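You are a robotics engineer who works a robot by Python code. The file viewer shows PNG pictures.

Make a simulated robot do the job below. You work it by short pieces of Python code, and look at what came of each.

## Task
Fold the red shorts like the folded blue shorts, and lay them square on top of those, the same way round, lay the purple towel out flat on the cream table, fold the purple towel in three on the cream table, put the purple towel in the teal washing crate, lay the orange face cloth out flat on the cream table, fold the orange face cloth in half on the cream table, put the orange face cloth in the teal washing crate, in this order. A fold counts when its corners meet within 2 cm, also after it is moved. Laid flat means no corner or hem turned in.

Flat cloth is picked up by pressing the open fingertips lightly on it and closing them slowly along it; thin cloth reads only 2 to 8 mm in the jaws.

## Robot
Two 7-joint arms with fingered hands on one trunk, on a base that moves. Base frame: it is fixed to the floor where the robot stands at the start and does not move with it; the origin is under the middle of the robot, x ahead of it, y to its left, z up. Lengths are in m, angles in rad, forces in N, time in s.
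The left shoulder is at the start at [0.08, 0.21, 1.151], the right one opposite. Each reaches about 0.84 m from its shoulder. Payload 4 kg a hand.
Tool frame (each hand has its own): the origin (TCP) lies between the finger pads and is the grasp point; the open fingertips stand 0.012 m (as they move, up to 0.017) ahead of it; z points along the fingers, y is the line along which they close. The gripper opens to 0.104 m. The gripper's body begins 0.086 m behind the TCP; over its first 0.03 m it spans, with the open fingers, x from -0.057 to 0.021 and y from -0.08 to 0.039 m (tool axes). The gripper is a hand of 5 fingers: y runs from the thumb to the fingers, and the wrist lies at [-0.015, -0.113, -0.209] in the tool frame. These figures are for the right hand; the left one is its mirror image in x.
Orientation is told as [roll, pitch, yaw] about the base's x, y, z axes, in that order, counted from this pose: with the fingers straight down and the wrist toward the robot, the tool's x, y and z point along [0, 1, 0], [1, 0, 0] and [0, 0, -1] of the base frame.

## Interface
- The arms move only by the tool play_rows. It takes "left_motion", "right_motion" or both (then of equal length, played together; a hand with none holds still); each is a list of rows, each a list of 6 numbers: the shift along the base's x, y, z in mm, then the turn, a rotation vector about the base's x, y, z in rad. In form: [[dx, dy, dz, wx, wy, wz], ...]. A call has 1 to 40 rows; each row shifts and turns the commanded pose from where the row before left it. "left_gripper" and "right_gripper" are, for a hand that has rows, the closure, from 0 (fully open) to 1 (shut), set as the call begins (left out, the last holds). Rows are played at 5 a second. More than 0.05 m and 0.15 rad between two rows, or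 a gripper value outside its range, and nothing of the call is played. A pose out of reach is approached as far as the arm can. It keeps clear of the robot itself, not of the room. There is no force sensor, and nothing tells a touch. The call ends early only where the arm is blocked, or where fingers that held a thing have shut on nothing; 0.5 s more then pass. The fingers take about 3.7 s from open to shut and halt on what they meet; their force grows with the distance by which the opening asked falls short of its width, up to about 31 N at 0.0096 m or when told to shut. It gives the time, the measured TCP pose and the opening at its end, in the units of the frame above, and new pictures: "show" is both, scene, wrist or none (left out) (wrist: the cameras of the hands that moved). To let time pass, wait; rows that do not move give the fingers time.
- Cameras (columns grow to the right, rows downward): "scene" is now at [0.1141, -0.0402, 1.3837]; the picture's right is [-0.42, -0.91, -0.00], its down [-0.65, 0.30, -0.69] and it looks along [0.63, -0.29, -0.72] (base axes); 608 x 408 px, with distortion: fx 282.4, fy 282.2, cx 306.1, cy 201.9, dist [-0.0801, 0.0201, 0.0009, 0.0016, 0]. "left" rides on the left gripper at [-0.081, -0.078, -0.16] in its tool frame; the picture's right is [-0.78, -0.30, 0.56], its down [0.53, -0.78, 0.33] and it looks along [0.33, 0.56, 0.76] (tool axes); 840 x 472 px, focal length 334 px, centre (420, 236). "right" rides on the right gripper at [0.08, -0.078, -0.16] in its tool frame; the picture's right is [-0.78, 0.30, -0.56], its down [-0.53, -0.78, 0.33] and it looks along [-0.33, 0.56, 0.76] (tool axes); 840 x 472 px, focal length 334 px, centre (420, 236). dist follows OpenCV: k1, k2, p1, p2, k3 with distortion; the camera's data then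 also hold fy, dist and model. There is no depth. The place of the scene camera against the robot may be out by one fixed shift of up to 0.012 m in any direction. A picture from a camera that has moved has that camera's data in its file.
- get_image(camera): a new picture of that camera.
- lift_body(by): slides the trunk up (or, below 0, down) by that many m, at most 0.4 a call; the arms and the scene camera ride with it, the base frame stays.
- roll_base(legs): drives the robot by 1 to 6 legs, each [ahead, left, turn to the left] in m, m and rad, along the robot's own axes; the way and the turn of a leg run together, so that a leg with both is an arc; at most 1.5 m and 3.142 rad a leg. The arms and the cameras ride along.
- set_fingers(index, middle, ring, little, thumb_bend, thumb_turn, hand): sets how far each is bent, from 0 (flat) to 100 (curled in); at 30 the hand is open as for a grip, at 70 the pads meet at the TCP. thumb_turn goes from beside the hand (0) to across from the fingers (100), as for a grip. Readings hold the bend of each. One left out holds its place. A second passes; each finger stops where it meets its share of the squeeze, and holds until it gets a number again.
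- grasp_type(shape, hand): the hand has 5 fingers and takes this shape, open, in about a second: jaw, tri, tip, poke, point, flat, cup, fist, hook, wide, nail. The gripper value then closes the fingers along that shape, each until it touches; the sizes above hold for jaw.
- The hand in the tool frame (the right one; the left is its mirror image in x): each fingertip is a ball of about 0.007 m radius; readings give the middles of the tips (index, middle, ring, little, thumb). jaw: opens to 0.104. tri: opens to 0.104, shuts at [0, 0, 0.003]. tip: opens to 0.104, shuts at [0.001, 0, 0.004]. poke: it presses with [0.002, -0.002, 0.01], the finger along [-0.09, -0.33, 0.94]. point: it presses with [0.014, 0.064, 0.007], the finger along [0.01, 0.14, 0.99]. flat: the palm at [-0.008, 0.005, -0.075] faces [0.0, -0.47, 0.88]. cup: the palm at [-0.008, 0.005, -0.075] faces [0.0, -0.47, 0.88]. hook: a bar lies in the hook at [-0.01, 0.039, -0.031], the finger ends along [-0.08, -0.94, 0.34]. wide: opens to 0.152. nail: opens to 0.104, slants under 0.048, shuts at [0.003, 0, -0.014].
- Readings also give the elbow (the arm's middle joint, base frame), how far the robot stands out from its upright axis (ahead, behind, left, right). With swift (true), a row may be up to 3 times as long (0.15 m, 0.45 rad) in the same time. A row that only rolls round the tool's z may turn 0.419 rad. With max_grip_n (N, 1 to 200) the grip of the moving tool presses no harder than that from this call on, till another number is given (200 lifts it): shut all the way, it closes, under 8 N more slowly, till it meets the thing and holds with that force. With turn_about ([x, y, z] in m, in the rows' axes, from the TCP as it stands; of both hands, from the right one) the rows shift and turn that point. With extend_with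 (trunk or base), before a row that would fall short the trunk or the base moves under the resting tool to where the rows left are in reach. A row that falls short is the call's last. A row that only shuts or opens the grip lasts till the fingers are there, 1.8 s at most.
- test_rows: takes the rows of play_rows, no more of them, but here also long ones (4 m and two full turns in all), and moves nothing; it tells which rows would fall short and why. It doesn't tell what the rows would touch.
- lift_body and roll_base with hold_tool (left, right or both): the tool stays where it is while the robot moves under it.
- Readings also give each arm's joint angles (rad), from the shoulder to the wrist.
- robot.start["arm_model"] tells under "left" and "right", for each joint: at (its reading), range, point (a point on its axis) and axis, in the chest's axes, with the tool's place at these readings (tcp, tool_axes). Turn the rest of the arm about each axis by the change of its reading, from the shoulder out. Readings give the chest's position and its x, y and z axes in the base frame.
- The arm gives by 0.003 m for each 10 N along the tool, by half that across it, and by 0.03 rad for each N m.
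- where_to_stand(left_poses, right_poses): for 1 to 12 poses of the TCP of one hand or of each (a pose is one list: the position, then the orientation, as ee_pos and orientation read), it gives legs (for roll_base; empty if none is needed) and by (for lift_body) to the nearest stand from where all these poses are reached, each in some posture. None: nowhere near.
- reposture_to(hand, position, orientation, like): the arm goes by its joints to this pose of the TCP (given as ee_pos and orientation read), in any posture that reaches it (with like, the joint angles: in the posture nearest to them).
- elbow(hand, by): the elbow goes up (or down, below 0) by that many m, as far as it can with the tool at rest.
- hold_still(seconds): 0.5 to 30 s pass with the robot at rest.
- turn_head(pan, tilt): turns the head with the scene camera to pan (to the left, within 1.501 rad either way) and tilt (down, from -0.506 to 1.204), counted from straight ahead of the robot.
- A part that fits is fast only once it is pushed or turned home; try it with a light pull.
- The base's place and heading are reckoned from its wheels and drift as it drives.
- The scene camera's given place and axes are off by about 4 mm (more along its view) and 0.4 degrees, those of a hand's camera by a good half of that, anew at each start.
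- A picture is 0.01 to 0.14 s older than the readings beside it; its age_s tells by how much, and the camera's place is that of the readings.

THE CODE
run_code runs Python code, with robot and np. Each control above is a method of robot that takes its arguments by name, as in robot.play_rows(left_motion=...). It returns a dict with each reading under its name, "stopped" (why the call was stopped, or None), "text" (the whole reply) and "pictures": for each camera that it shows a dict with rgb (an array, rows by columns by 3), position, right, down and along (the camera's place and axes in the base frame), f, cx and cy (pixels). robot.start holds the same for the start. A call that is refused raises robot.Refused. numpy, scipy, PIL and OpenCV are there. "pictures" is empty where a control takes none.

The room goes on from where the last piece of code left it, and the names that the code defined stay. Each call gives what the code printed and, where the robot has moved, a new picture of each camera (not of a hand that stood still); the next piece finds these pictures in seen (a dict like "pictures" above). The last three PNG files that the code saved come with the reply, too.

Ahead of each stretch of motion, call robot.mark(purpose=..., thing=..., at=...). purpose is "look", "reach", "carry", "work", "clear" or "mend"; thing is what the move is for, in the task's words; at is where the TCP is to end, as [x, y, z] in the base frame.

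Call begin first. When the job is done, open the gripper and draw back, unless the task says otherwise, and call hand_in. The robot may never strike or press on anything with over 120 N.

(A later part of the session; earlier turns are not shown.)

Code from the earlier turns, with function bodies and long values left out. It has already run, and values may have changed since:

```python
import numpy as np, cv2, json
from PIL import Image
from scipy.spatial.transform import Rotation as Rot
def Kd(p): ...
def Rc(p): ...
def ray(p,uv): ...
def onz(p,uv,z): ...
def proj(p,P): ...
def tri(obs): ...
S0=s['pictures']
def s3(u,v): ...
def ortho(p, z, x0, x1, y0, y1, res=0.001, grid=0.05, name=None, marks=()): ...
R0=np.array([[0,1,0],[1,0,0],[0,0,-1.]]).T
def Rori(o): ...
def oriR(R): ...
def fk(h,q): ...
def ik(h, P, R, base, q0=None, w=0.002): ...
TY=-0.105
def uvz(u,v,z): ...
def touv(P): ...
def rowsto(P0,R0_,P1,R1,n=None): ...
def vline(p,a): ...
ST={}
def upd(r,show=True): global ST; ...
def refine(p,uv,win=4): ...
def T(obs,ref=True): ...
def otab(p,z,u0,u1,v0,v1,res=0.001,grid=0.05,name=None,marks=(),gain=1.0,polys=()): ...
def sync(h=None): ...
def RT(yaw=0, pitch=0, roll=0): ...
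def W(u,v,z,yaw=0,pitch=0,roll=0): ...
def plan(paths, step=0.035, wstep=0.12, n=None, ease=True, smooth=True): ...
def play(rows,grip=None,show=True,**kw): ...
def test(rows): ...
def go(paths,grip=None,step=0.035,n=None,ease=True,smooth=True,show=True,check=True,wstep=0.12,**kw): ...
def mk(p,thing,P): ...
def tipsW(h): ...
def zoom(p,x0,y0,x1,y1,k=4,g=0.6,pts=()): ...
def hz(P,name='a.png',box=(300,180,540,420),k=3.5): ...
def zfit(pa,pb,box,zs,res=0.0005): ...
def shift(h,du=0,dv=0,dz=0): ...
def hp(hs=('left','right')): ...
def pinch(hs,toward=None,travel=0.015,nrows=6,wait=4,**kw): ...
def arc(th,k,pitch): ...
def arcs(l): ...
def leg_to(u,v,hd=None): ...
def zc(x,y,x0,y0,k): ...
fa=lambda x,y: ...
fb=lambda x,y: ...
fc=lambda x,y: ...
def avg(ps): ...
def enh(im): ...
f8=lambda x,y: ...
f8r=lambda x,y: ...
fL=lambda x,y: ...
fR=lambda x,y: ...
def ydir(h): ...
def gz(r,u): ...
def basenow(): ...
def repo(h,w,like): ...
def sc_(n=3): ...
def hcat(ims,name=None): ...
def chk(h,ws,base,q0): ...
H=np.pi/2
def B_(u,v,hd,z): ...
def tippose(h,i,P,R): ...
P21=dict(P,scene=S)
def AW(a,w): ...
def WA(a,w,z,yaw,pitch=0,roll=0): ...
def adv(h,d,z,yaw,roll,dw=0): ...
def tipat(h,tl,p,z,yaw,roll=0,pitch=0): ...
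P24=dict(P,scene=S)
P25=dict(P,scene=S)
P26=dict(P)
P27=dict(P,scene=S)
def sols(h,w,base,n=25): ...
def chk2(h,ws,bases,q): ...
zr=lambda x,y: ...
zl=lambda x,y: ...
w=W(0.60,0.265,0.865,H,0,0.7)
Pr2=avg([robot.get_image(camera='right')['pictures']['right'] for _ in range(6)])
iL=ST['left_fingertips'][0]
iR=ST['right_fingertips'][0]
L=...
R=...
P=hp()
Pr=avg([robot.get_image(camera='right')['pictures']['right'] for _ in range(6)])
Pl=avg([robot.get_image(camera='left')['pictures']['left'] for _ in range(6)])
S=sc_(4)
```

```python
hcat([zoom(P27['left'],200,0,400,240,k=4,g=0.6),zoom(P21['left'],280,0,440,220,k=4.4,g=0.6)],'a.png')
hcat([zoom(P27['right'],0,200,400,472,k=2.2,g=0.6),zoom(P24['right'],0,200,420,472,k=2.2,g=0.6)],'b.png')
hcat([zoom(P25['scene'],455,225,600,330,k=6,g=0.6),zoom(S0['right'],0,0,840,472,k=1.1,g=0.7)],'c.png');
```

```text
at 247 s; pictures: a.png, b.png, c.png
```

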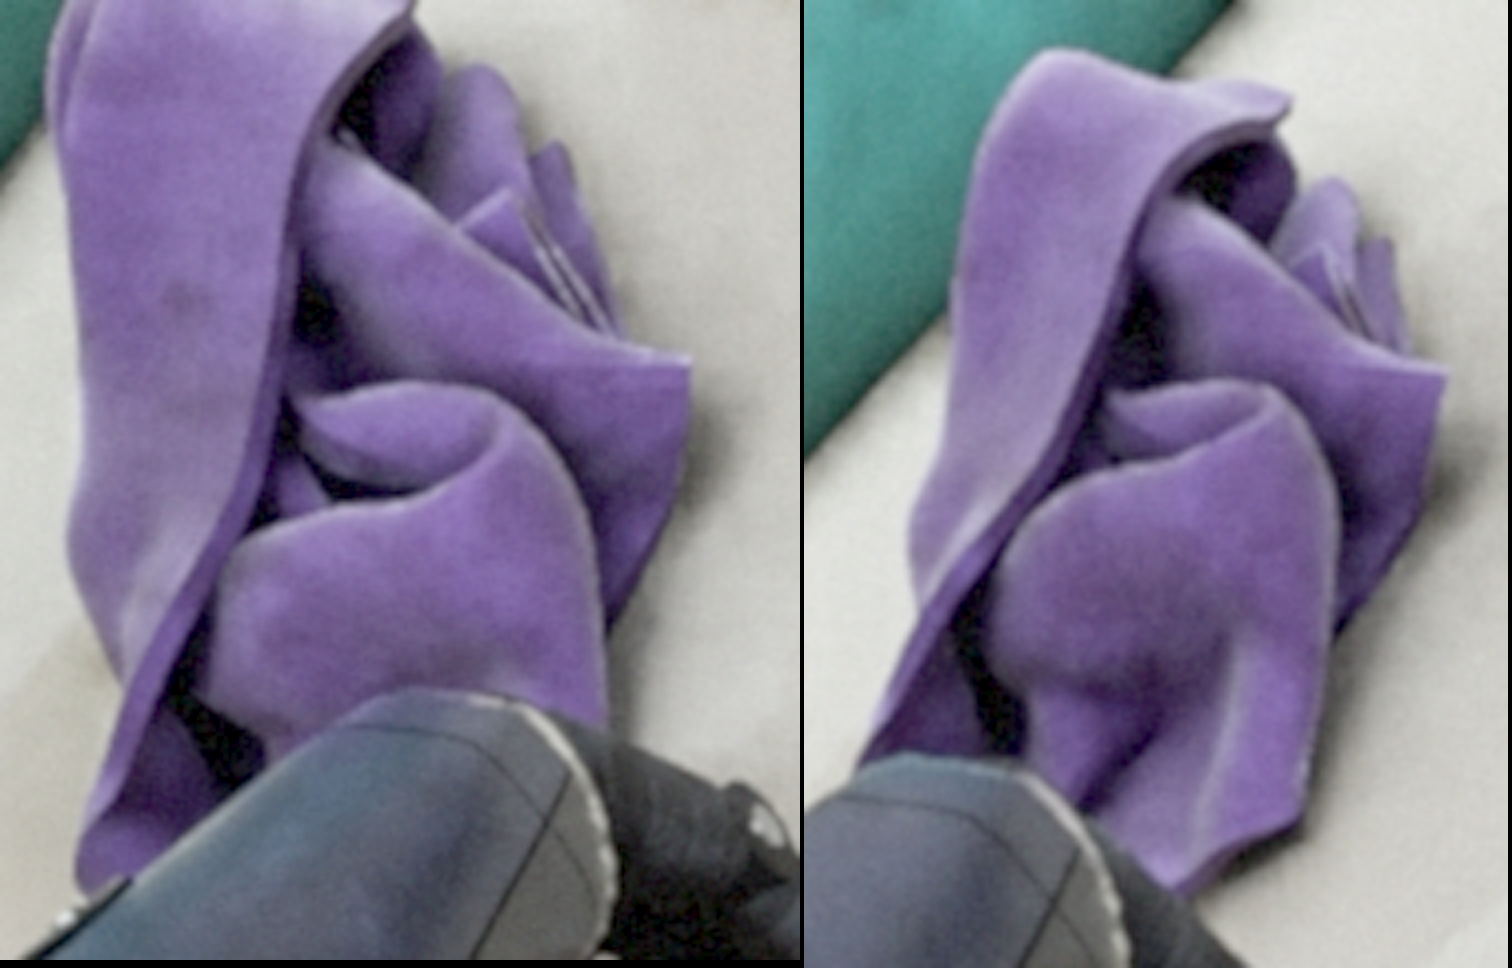

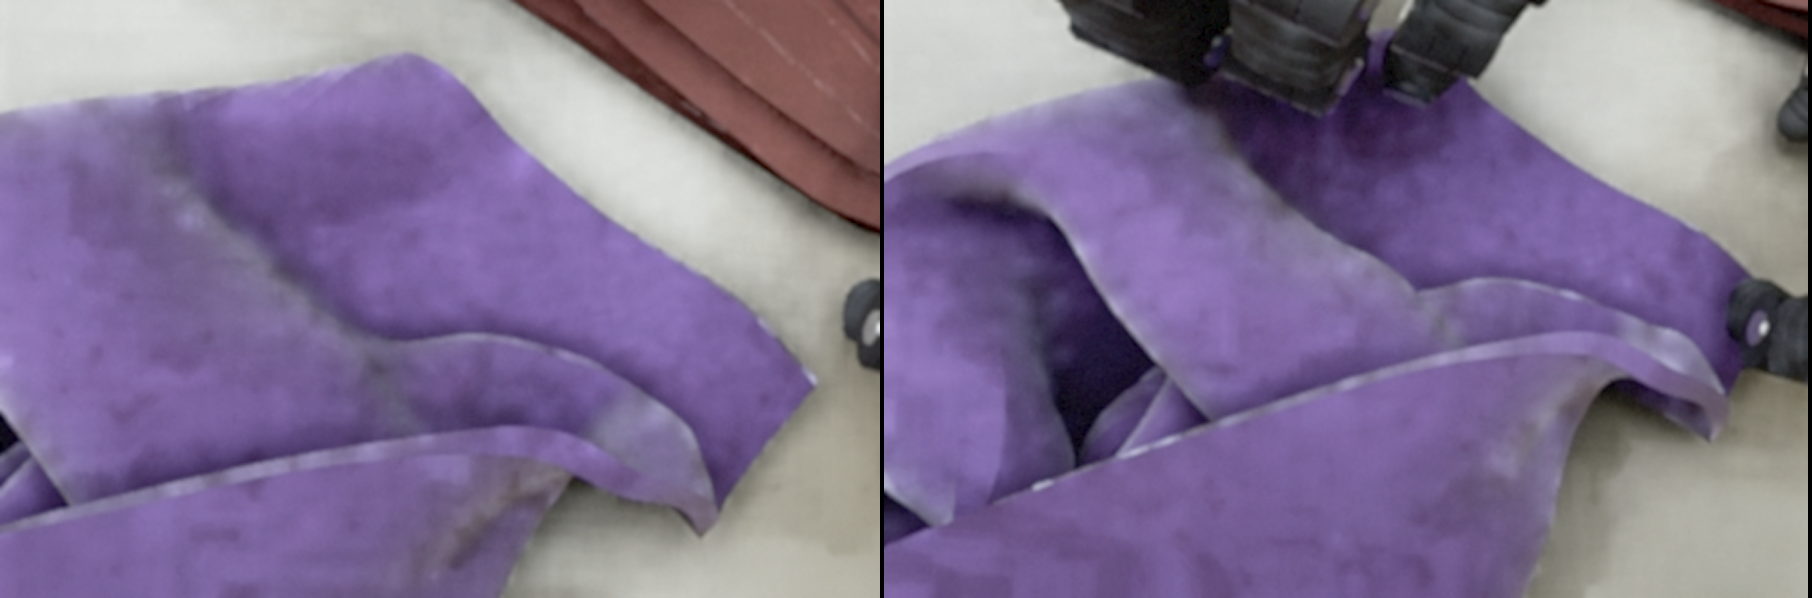

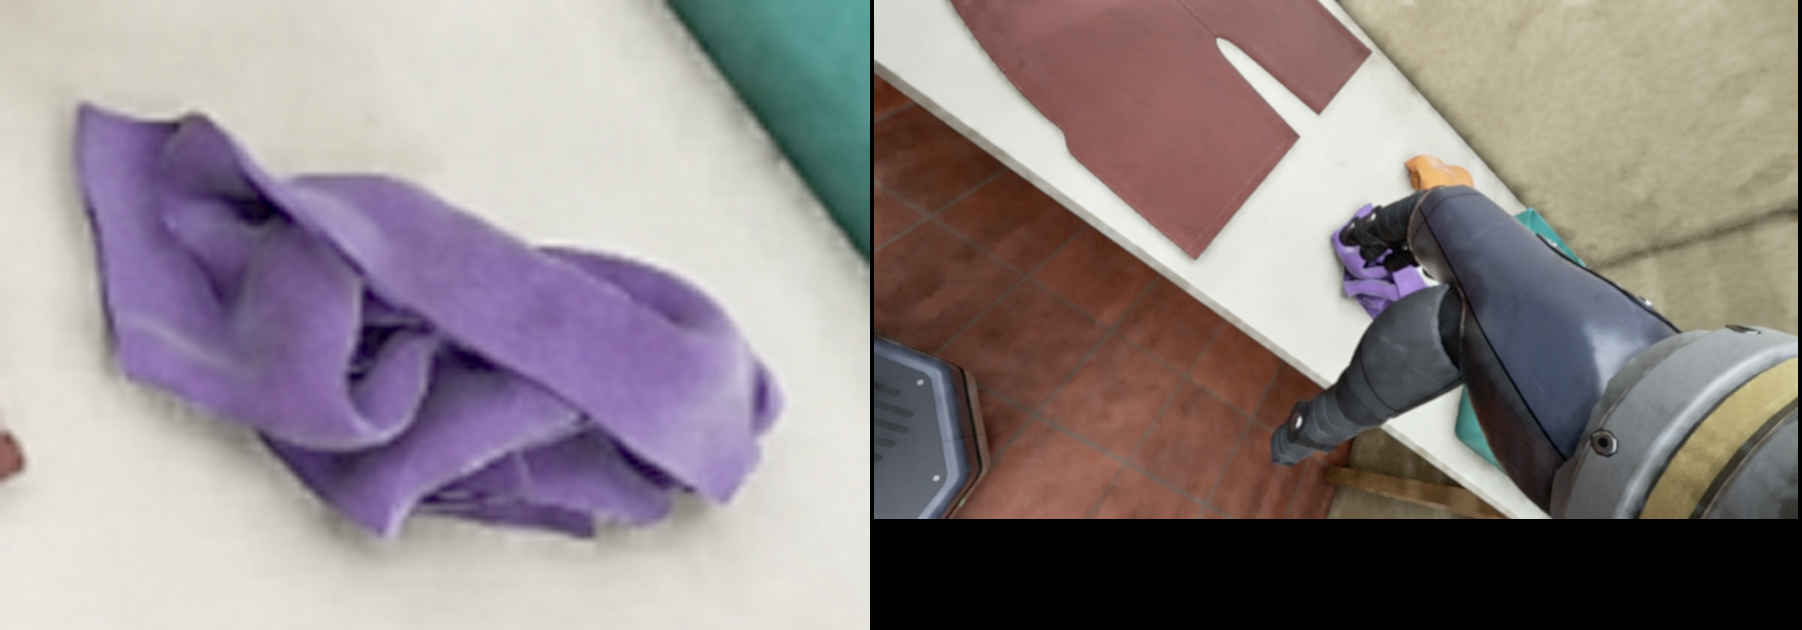

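```python
mk('reach','purple towel',uvz(0.62,-0.40,0.97))
lg=leg_to(0.16,-0.36,0.0);print(lg)
r=robot.roll_base(legs=[lg]);upd(r);sync()
print(touv(np.r_[ST['robot x, y, heading'][:2],0]),ST['robot x, y, heading'][2]-TY)
paths={'left':[W(0.64,-0.39,0.96,-0.2)],'right':[W(0.56,-0.72,0.99,0.2)]}
rows=plan(paths,step=0.04);print(len(rows['left']),test(rows))
for h in paths: chk2(h,paths[h],[basenow()],np.array(ST[h+'_joint angles']))
```

```text
[-0.18214376529658366, -0.4529541931893197, -0.296]
t 250.8 stopped None base [0.1261, -0.3619, -0.112] chest z 1.1509
  left uv [ 0.7133 -0.2188] z 0.9707 ori [0.031, 0.154, -1.976] gap 0.0388 elbow [0.495, -0.025, 1.186] q [0.517, 1.688, -1.588, 1.051, 2.152, -1.47, -1.36]
  right uv [ 0.5173 -0.3477] z 0.9401 ori [-0.002, -0.103, 1.168] gap 0.0403 elbow [0.365, -0.817, 1.1851] q [0.745, 1.676, -1.689, 2.124, 1.489, -0.67, 0.154]
[ 0.1633 -0.3467] -0.007000000000000006
16 every row is in reach
left [ 0.64 -0.39] 0.96 [ 0.2   1.43 -1.38  1.71  0.84 -1.58  1.23] 0.0001 elb [ 0.5302 -0.0598] 1.104 wr [ 0.5333 -0.3527] 1.17
right [ 0.56 -0.72] 0.99 [ 1.76  1.74 -1.49  1.98  1.75 -0.93  0.02] 0.0 elb [ 0.1631 -0.8415] 1.202 wr [ 0.4509 -0.7565] 1.199
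at 251 s; pictures: scene, right, left
```

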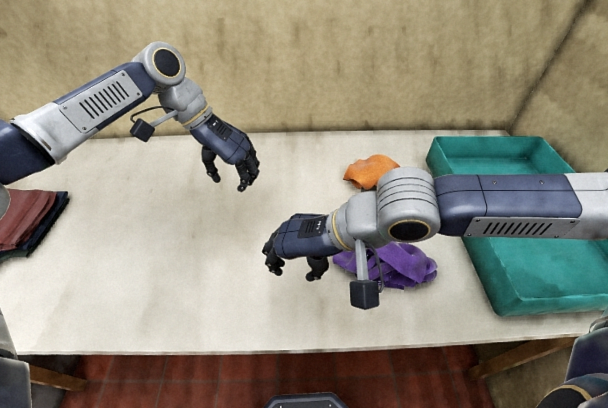

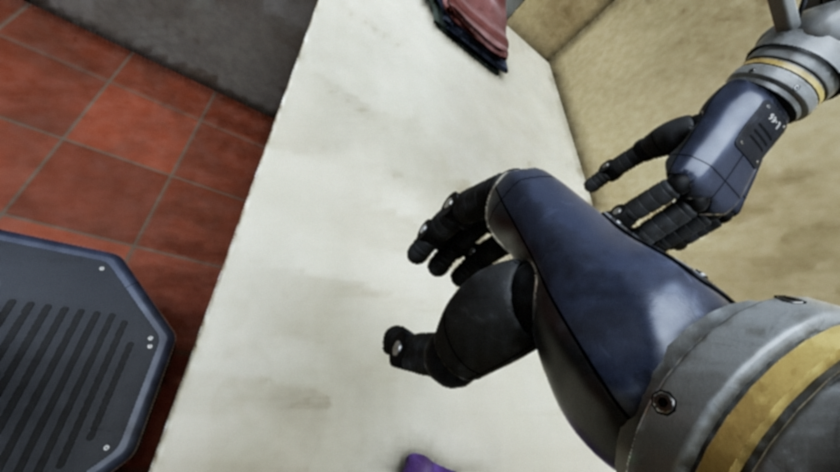

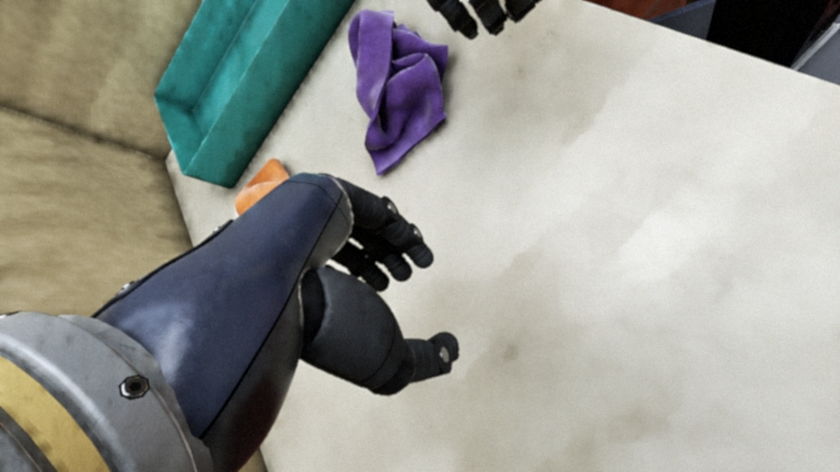

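```python
paths={'left':[W(0.69,-0.41,0.94,-0.6)],'right':[W(0.59,-0.70,0.98,0.6)]}
r=go(paths,step=0.04,wstep=0.13)
Pr=avg([robot.get_image(camera='right')['pictures']['right'] for _ in range(6)]);Pl=avg([robot.get_image(camera='left')['pictures']['left'] for _ in range(6)]);S=sc_(6)
T1=dict(left=Pl,right=Pr,scene=S)
hcat([otab(Pl,0.82,0.46,0.78,-0.76,-0.38,res=0.0004,grid=0.05,gain=1.5),otab(Pr,0.82,0.46,0.78,-0.76,-0.38,res=0.0004,grid=0.05,gain=1.5)],'a.png');
otab(S,0.82,0.46,0.78,-0.76,-0.38,res=0.0004,grid=0.05,gain=1.5,name='b.png');
```

```text
t 254.2 stopped None base [0.1261, -0.3619, -0.112] chest z 1.1512
  left uv [ 0.6902 -0.4096] z 0.939 ori [0.005, 0.0, -0.701] gap 0.0388 elbow [0.508, -0.118, 1.254] q [0.199, 1.897, -1.941, 1.524, 1.403, -0.757, 0.908]
  right uv [ 0.5893 -0.7006] z 0.9797 ori [-0.002, 0.0, 0.492] gap 0.0399 elbow [0.12, -0.872, 1.178] q [1.611, 1.667, -1.499, 1.808, 1.953, -1.025, -0.468]
  err left [ 0.3  0.4 -1. ] [ 0.004 -0.003  0.004] bend [55.0, 54.0, 54.0, 55.0, 56.0, 100.0] tips [[-0.0057, 0.0272, 0.0036], [0.0114, 0.0271, 0.0035], [0.0278, 0.028, 0.0011], [0.0431, 0.0298, -0.0125], [-0.0007, -0.0274, 0.0033]]
  err right [-0.8 -0.5 -0.3] [-0.002 -0.001 -0.003] bend [55.0, 55.0, 55.0, 55.0, 54.0, 100.0] tips [[0.006, 0.0276, 0.004], [-0.0118, 0.026, 0.0039], [-0.0277, 0.0275, 0.0005], [-0.0429, 0.0288, -0.0119], [0.0004, -0.0269, 0.0029]]
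at 254 s; pictures: scene, right, left, a.png, b.png
```

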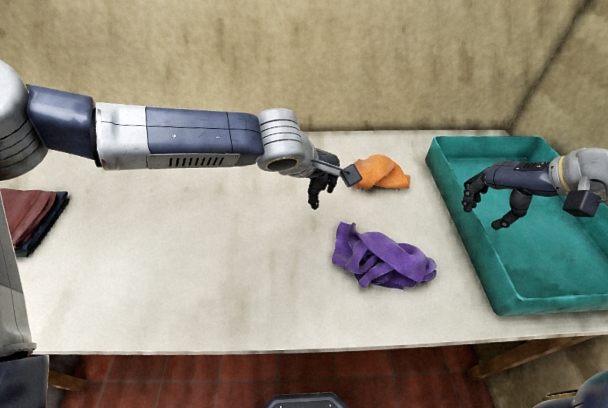

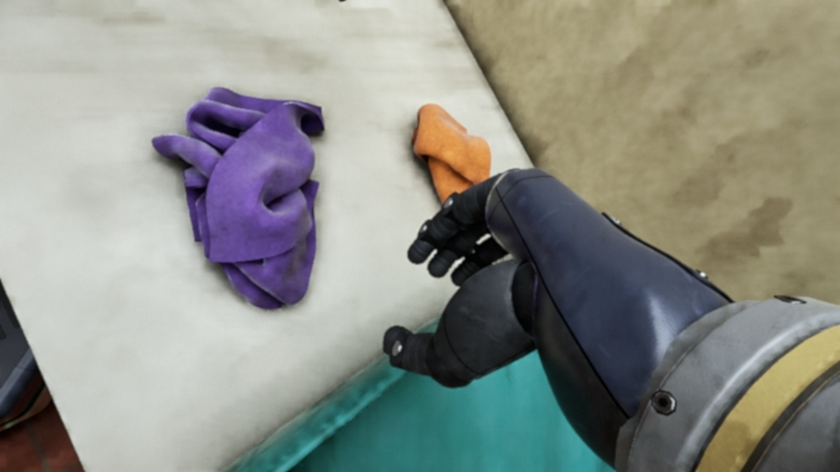

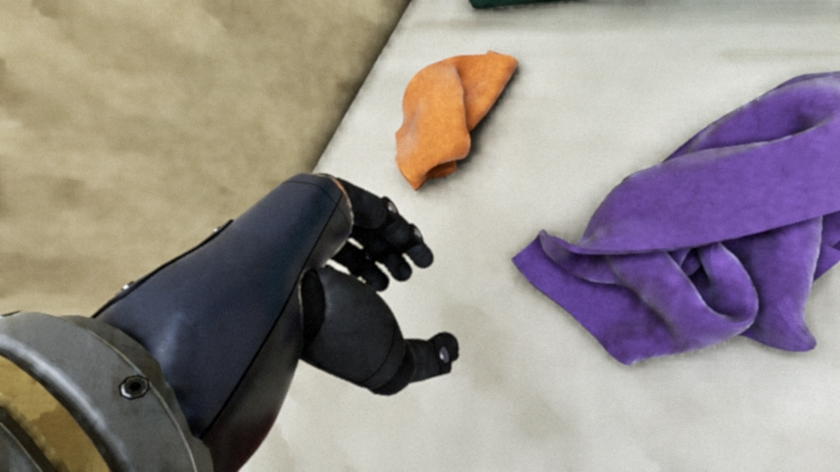

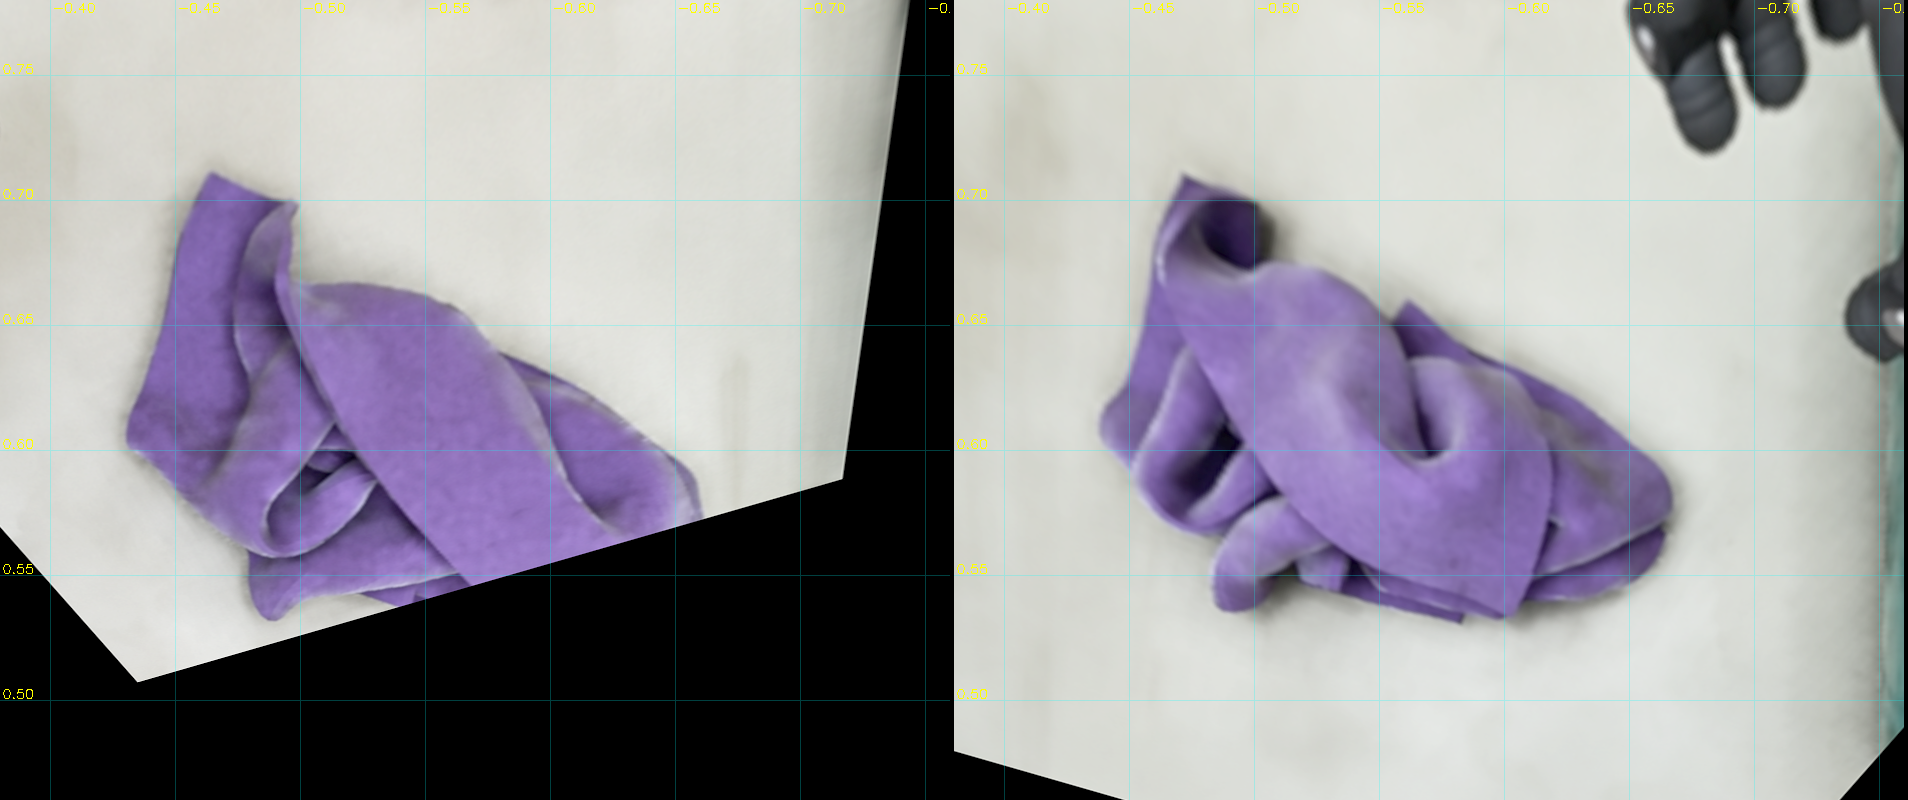

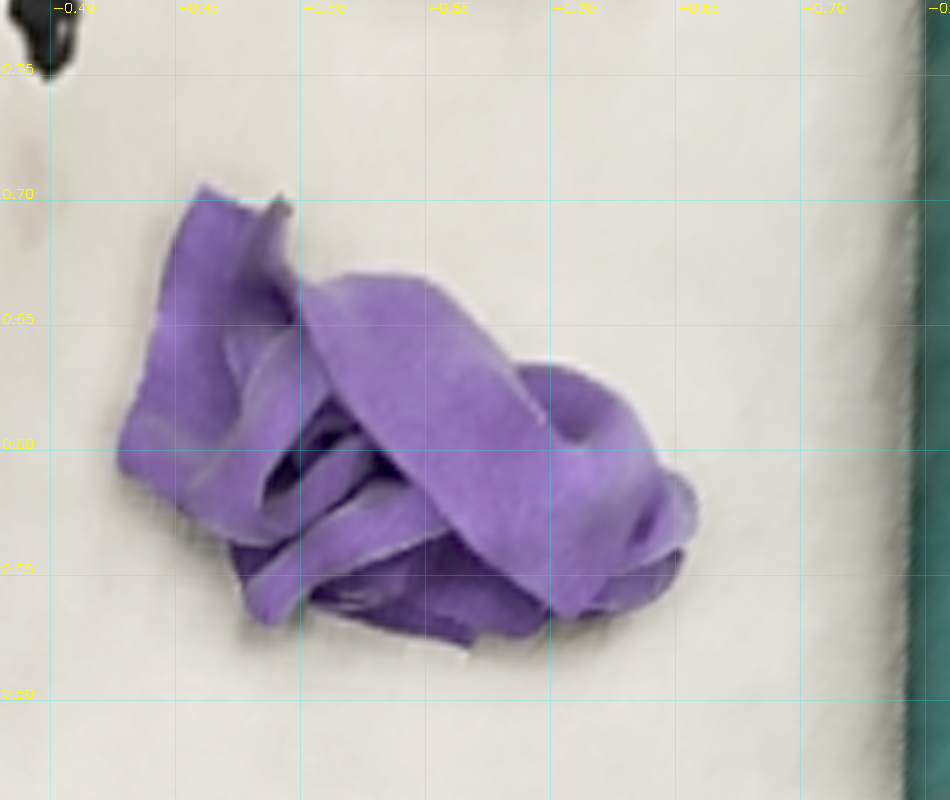

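```python
Image.fromarray(zoom(Pr,140,70,340,320,k=5,g=0.55)).save('a.png')
Image.fromarray(zoom(Pl,490,60,840,380,k=4,g=0.55)).save('b.png')
Image.fromarray(zoom(S,325,210,445,300,k=9,g=0.55)).save('c.png')
```

```text
at 254 s; pictures: a.png, b.png, c.png
```

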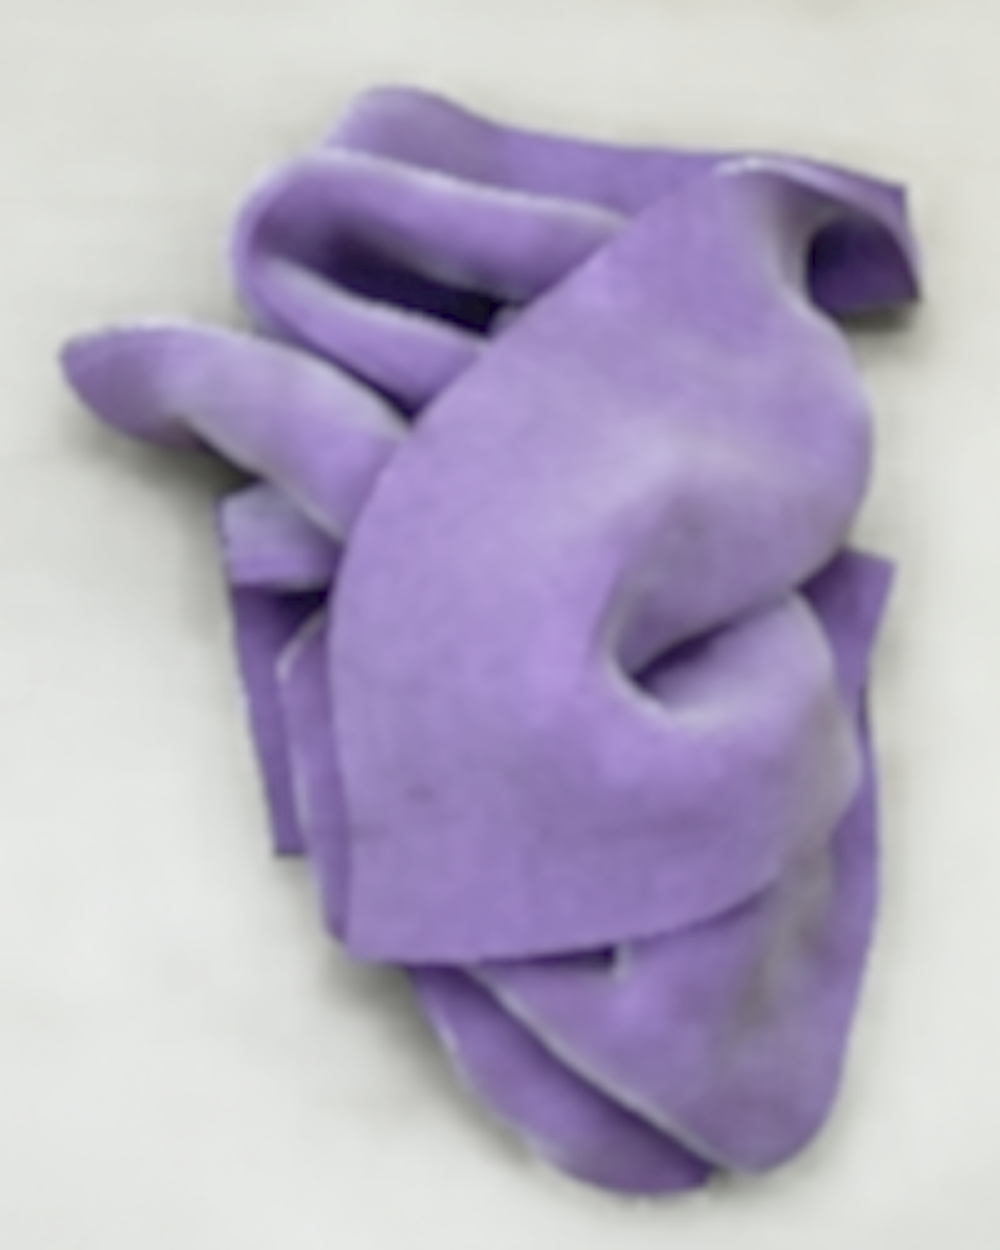

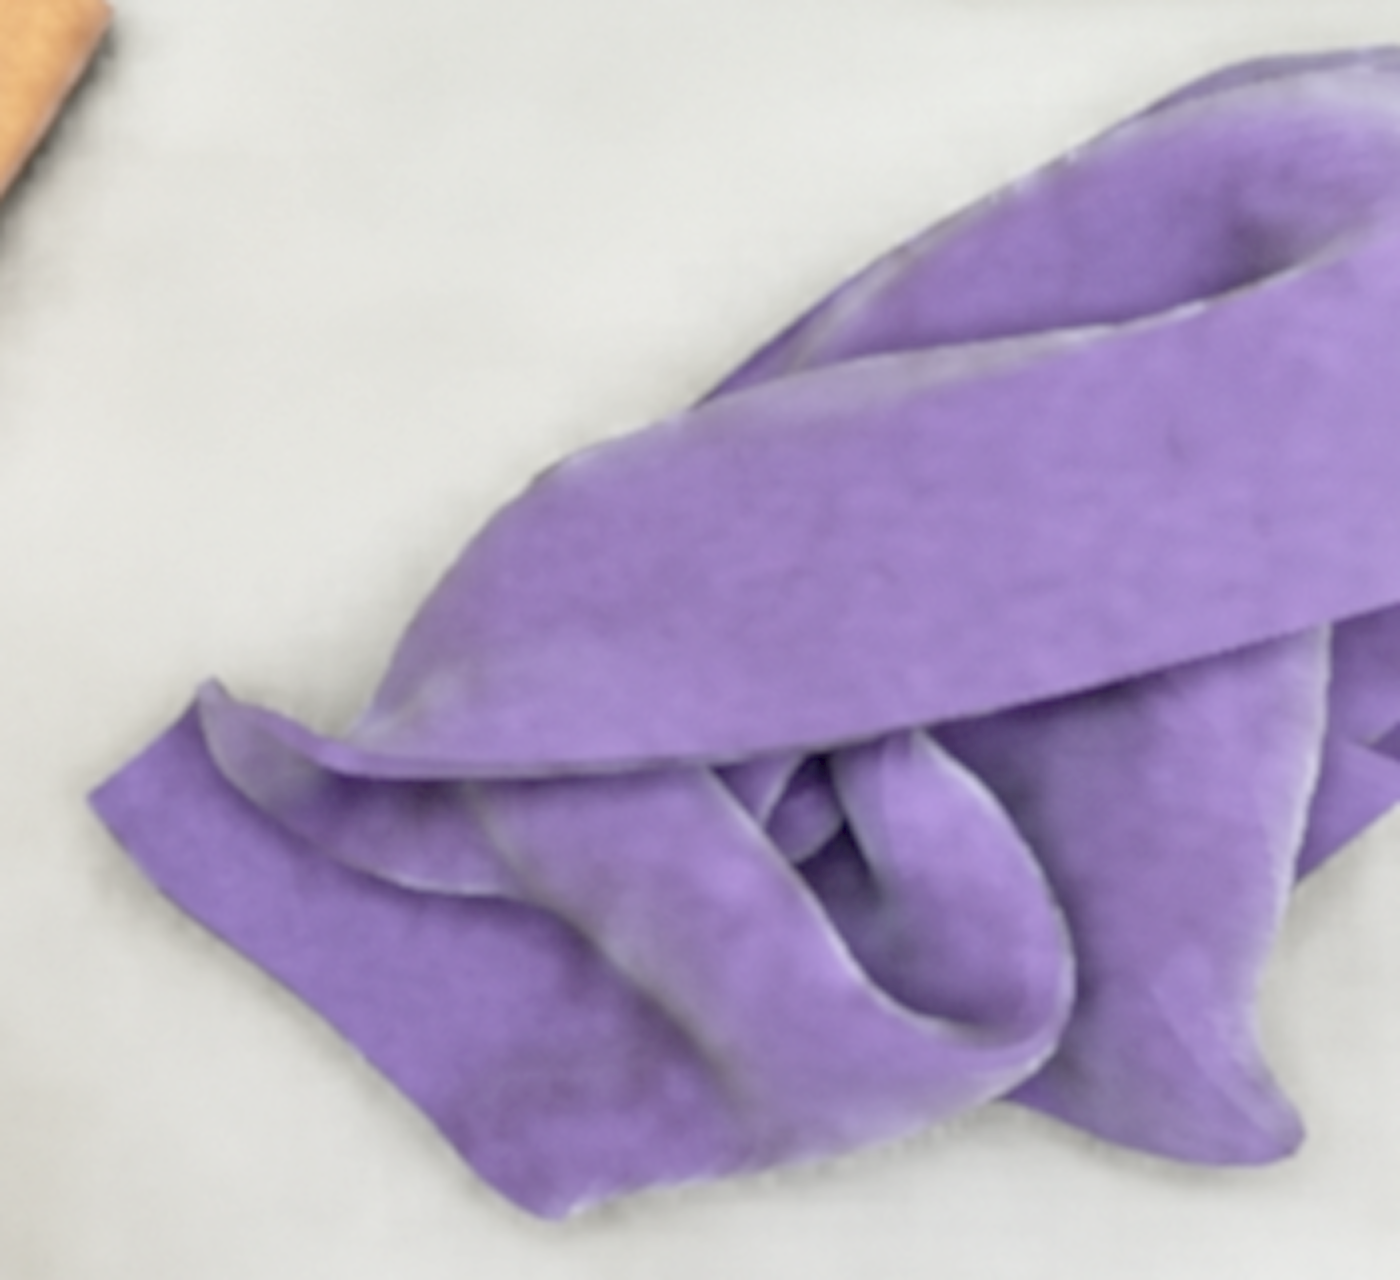

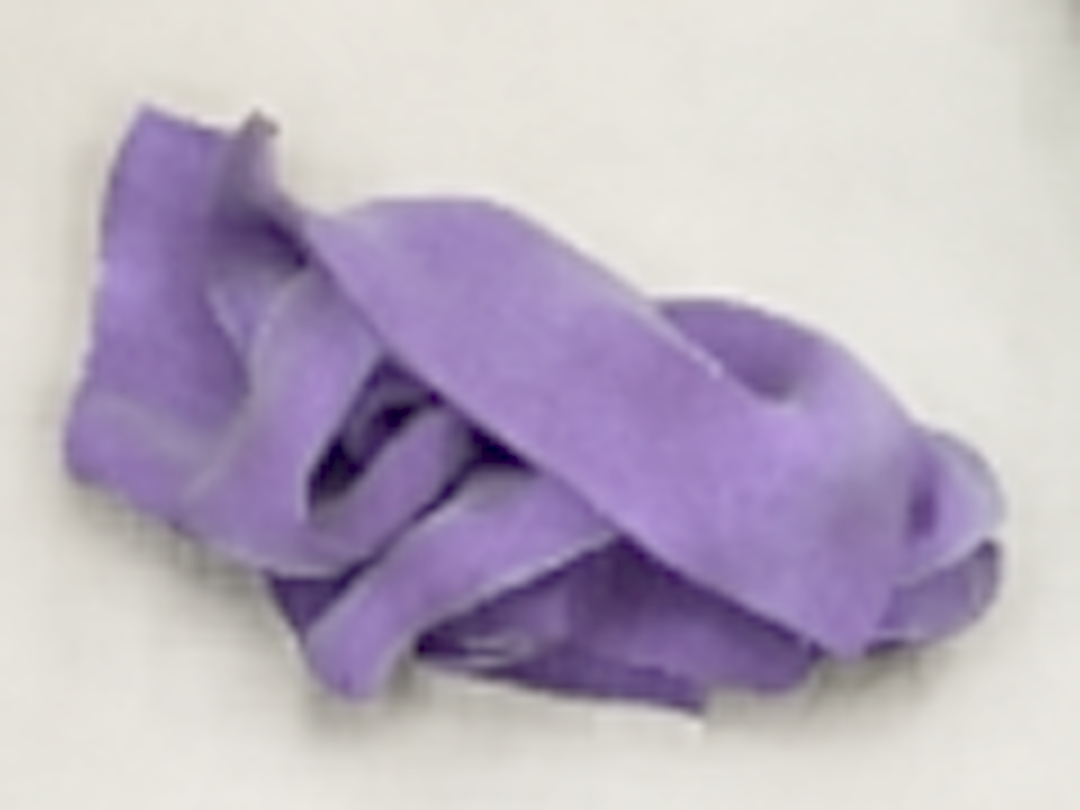

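```python
zr=lambda x,y: zc(x,y,140,70,5); zl=lambda x,y: zc(x,y,490,60,4); zs=lambda x,y: zc(x,y,325,210,9)
print('A');A=T([(Pr,zr(905,186)),(Pl,zl(87,797)),(S,zs(145,105))],ref=False)
print('twist tip');T([(Pr,zr(920,300)),(Pl,zl(213,680)),(S,zs(262,112))],ref=False)
print('B');B=T([(Pr,zr(350,960)),(S,zs(852,660))],ref=False)
print('C');T([(Pr,zr(274,855)),(S,zs(704,714))],ref=False)
print('D',touv(onz(Pr,zr(893,562),0.805)))
print('dimple');T([(Pr,zr(665,715)),(S,zs(775,403))],ref=False)
print(touv(np.array(Pr['position'])),Pr['position'][2],touv(np.array(S['position'])))
# B with the earlier side views (odometry may have shifted)
hcat([zoom(P21['left'],340,0,420,60,k=10,g=0.55),zoom(P26['left'],300,0,400,60,k=8,g=0.55)],'a.png')
T([(P21['left'],(390,23)),(P25['scene'],zc(725,502,455,225,6))],ref=False)
```

```text
A
[ 0.717  -0.4647] 0.8078 [0.0017, 0.0008, 0.0017]
twist tip
[ 0.7024 -0.4976] 0.8151 [0.001, 0.0033, 0.004]
B
[ 0.5314 -0.6052] 0.8242 [0.0015, 0.0015]
C
[ 0.5324 -0.5765] 0.7976 [0.002, 0.002]
D [ 0.6683 -0.5557]
dimple
[ 0.5831 -0.5917] 0.8581 [0.0024, 0.0024]
[ 0.4793 -0.6784] 1.1395 [ 0.2846 -0.3532]
[ 0.5279 -0.6046] 0.8296 [0.0009, 0.0009]
at 254 s; pictures: a.png
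```

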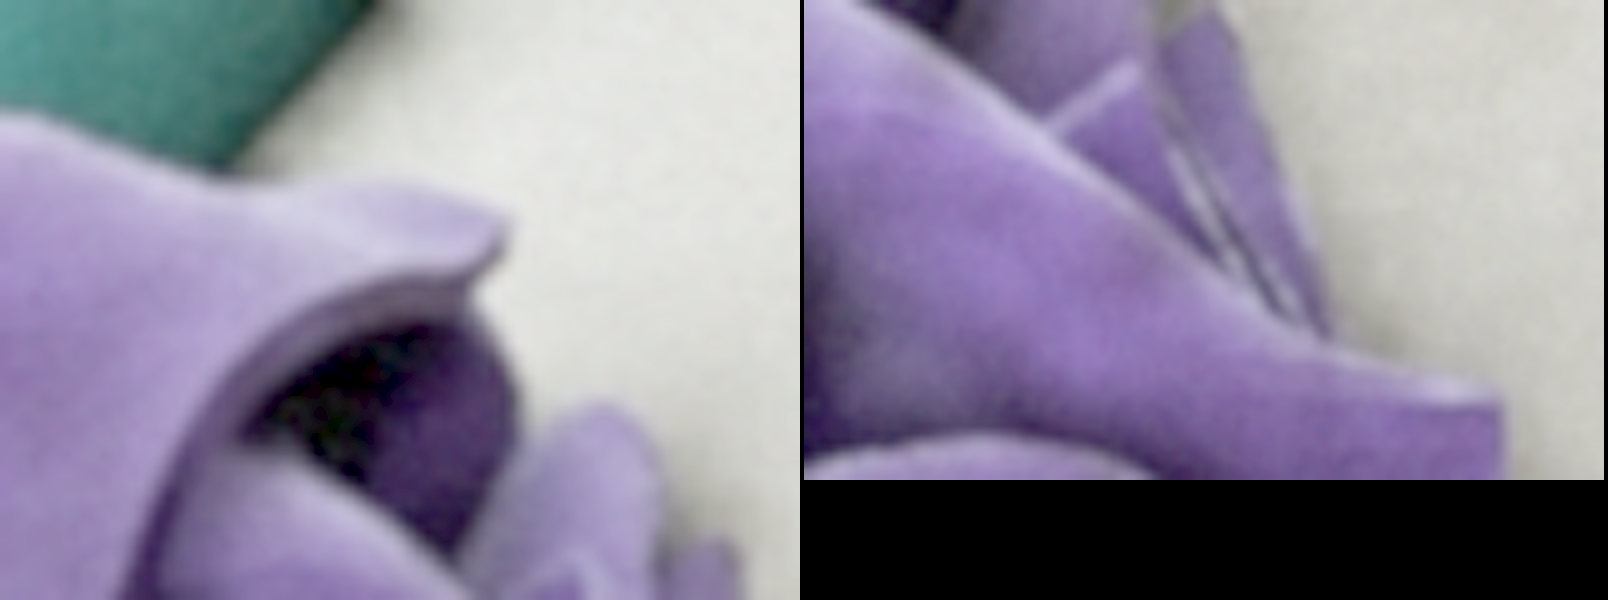

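```python
def RH(yaw,tilt=0,side=0): return Rot.from_euler('z',TY+yaw).as_matrix()@Rot.from_euler('x',side).as_matrix()@Rot.from_euler('y',-tilt).as_matrix()@R0
def WH(u,v,z,yaw,tilt=0,side=0): return (uvz(u,v,z),RH(yaw,tilt,side))
def tipH(tl,u,v,z,yaw,tilt=0,side=0):
    R=RH(yaw,tilt,side);return (uvz(u,v,z)-R@np.array(tl),R)
bn=basenow()
for yaw,t in [(0.45,0.7),(0.6,0.6),(0.4,0.5)]:
    w=WH(0.54,-0.60,0.835,yaw,t);chk2('right',[WH(0.52,-0.62,0.88,yaw,t),w],[bn]*2,np.array(ST['right_joint angles']))
    print(test(plan({'right':[WH(0.52,-0.62,0.88,yaw,t),w]})))
chk2('left',[WH(0.71,-0.465,0.86,0.17),WH(0.71,-0.465,0.816,0.17)],[bn]*2,np.array(ST['left_joint angles']))
print(test(plan({'left':[WH(0.71,-0.465,0.86,0.17),WH(0.71,-0.465,0.816,0.17)],'right':[WH(0.52,-0.62,0.88,0.45,0.7),WH(0.54,-0.60,0.835,0.45,0.7)]})))
```

```text
right [ 0.52 -0.62] 0.88 [ 1.85  1.61 -2.54  2.08  1.02  0.6  -0.01] 0.0001 elb [ 0.1448 -0.8394] 1.18 wr [ 0.3256 -0.7303] 0.966
right [ 0.54 -0.6 ] 0.835 [ 1.81  1.39 -2.54  1.97  1.04  0.52 -0.14] 0.0 elb [ 0.157  -0.8412] 1.114 wr [ 0.3461 -0.7114] 0.921
every row is in reach
right [ 0.52 -0.62] 0.88 [ 1.85  1.51 -2.16  2.02  2.84 -0.35 -1.76] 0.0331 elb [ 0.1396 -0.838 ] 1.145 wr [ 0.3923 -0.7495] 1.009
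right [ 0.54 -0.6 ] 0.835 [ 1.85  1.31 -2.24  1.94  2.84 -0.31 -1.93] 0.0177 elb [ 0.143  -0.8326] 1.087 wr [ 0.3944 -0.733 ] 0.957
every row is in reach
right [ 0.52 -0.62] 0.88 [ 1.85  1.68 -2.4   2.21  1.36  0.29 -0.23] 0.0001 elb [ 0.1435 -0.8366] 1.198 wr [ 0.3412 -0.7113] 1.011
right [ 0.54 -0.6 ] 0.835 [ 1.72  1.49 -2.47  2.11  1.68  0.33 -0.62] 0.0001 elb [ 0.1791 -0.8499] 1.144 wr [ 0.3621 -0.69  ] 0.965
every row is in reach
left [ 0.71  -0.465] 0.86 [-0.28  1.68 -2.11  1.09  1.24 -1.17  1.72] 0.0 elb [ 0.5322 -0.2033] 1.195 wr [ 0.5959 -0.4679] 1.068
left [ 0.71  -0.465] 0.816 [-0.31  1.59 -2.15  1.03  1.19 -1.11  1.77] 0.0 elb [ 0.5332 -0.2123] 1.168 wr [ 0.5962 -0.4694] 1.025
every row is in reach
at 254 s; pictures: scene
```

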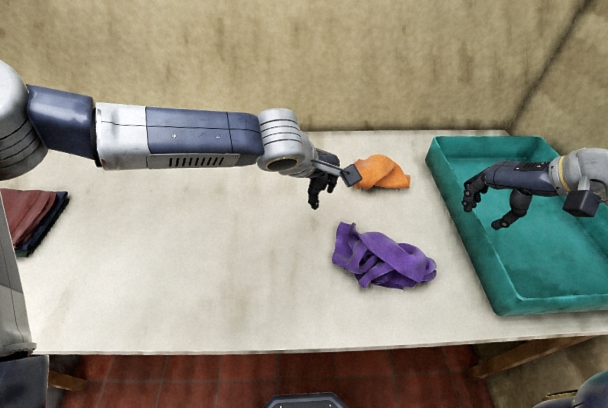

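```python
tR=[0,-0.0295,0.003];tL=[0,-0.0295,0.003]
yR,tiR=0.36,0.55
paths={'left':[tipH(tL,0.683,-0.468,0.845,0.17,0.03)],'right':[tipH(tR,0.505,-0.613,0.842,yR,tiR)]}
mk('reach','purple towel, two corners of one hem',paths['left'][0][0])
r=go(paths,grip={'left':0.58,'right':0.58},step=0.03)
P=hp();T2=dict(P)
for h in('left','right'): print([(touv(t),round(t[2],4)) for t in tipsW(h)[[0,1,2,4]]])
Image.fromarray(np.hstack([zoom(P['left'],320,180,600,440,k=3.2),zoom(P['right'],260,160,540,420,k=3.2)])).save('b.png')
```

```text
t 257.0 stopped None base [0.1261, -0.3619, -0.112] chest z 1.151
  left uv [ 0.7117 -0.4615] z 0.8481 ori [0.007, -0.03, 0.065] gap 0.0423 elbow [0.511, -0.258, 1.19] q [-0.279, 1.665, -2.121, 1.124, 1.178, -1.173, 1.782]
  right uv [ 0.5265 -0.605 ] z 0.8598 ori [0.002, -0.548, 0.257] gap 0.0434 elbow [0.055, -0.851, 1.155] q [1.866, 1.531, -2.484, 2.199, 1.559, 0.351, -0.555]
  err left [-0.1  1.6 -0.8] [0.007 0.    0.   ] bend [53.0, 53.0, 53.0, 53.0, 54.0, 100.0] tips [[-0.0055, 0.029, 0.004], [0.0107, 0.0291, 0.0044], [0.0284, 0.0298, -0.0001], [0.0435, 0.0317, -0.0123], [-0.0011, -0.0287, 0.0038]]
  err right [-0.6 -0.3 -0.2] [0.001 0.002 0.003] bend [54.0, 53.0, 53.0, 53.0, 53.0, 100.0] tips [[0.0058, 0.0292, 0.0042], [-0.0109, 0.0291, 0.0038], [-0.0275, 0.0302, -0.0004], [-0.0434, 0.031, -0.0116], [-0.0002, -0.0294, 0.0033]]
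[(array([ 0.7413, -0.4619]), np.float64(0.8449)), (array([ 0.7387, -0.4459]), np.float64(0.8446)), (array([ 0.7362, -0.4284]), np.float64(0.8493)), (array([ 0.6837, -0.4673]), np.float64(0.8434))]
[(array([ 0.5498, -0.59  ]), np.float64(0.8714)), (array([ 0.5555, -0.6057]), np.float64(0.8717)), (array([ 0.5602, -0.6217]), np.float64(0.8758)), (array([ 0.5047, -0.6135]), np.float64(0.8417))]
at 257 s; pictures: scene, right, left, b.png
```

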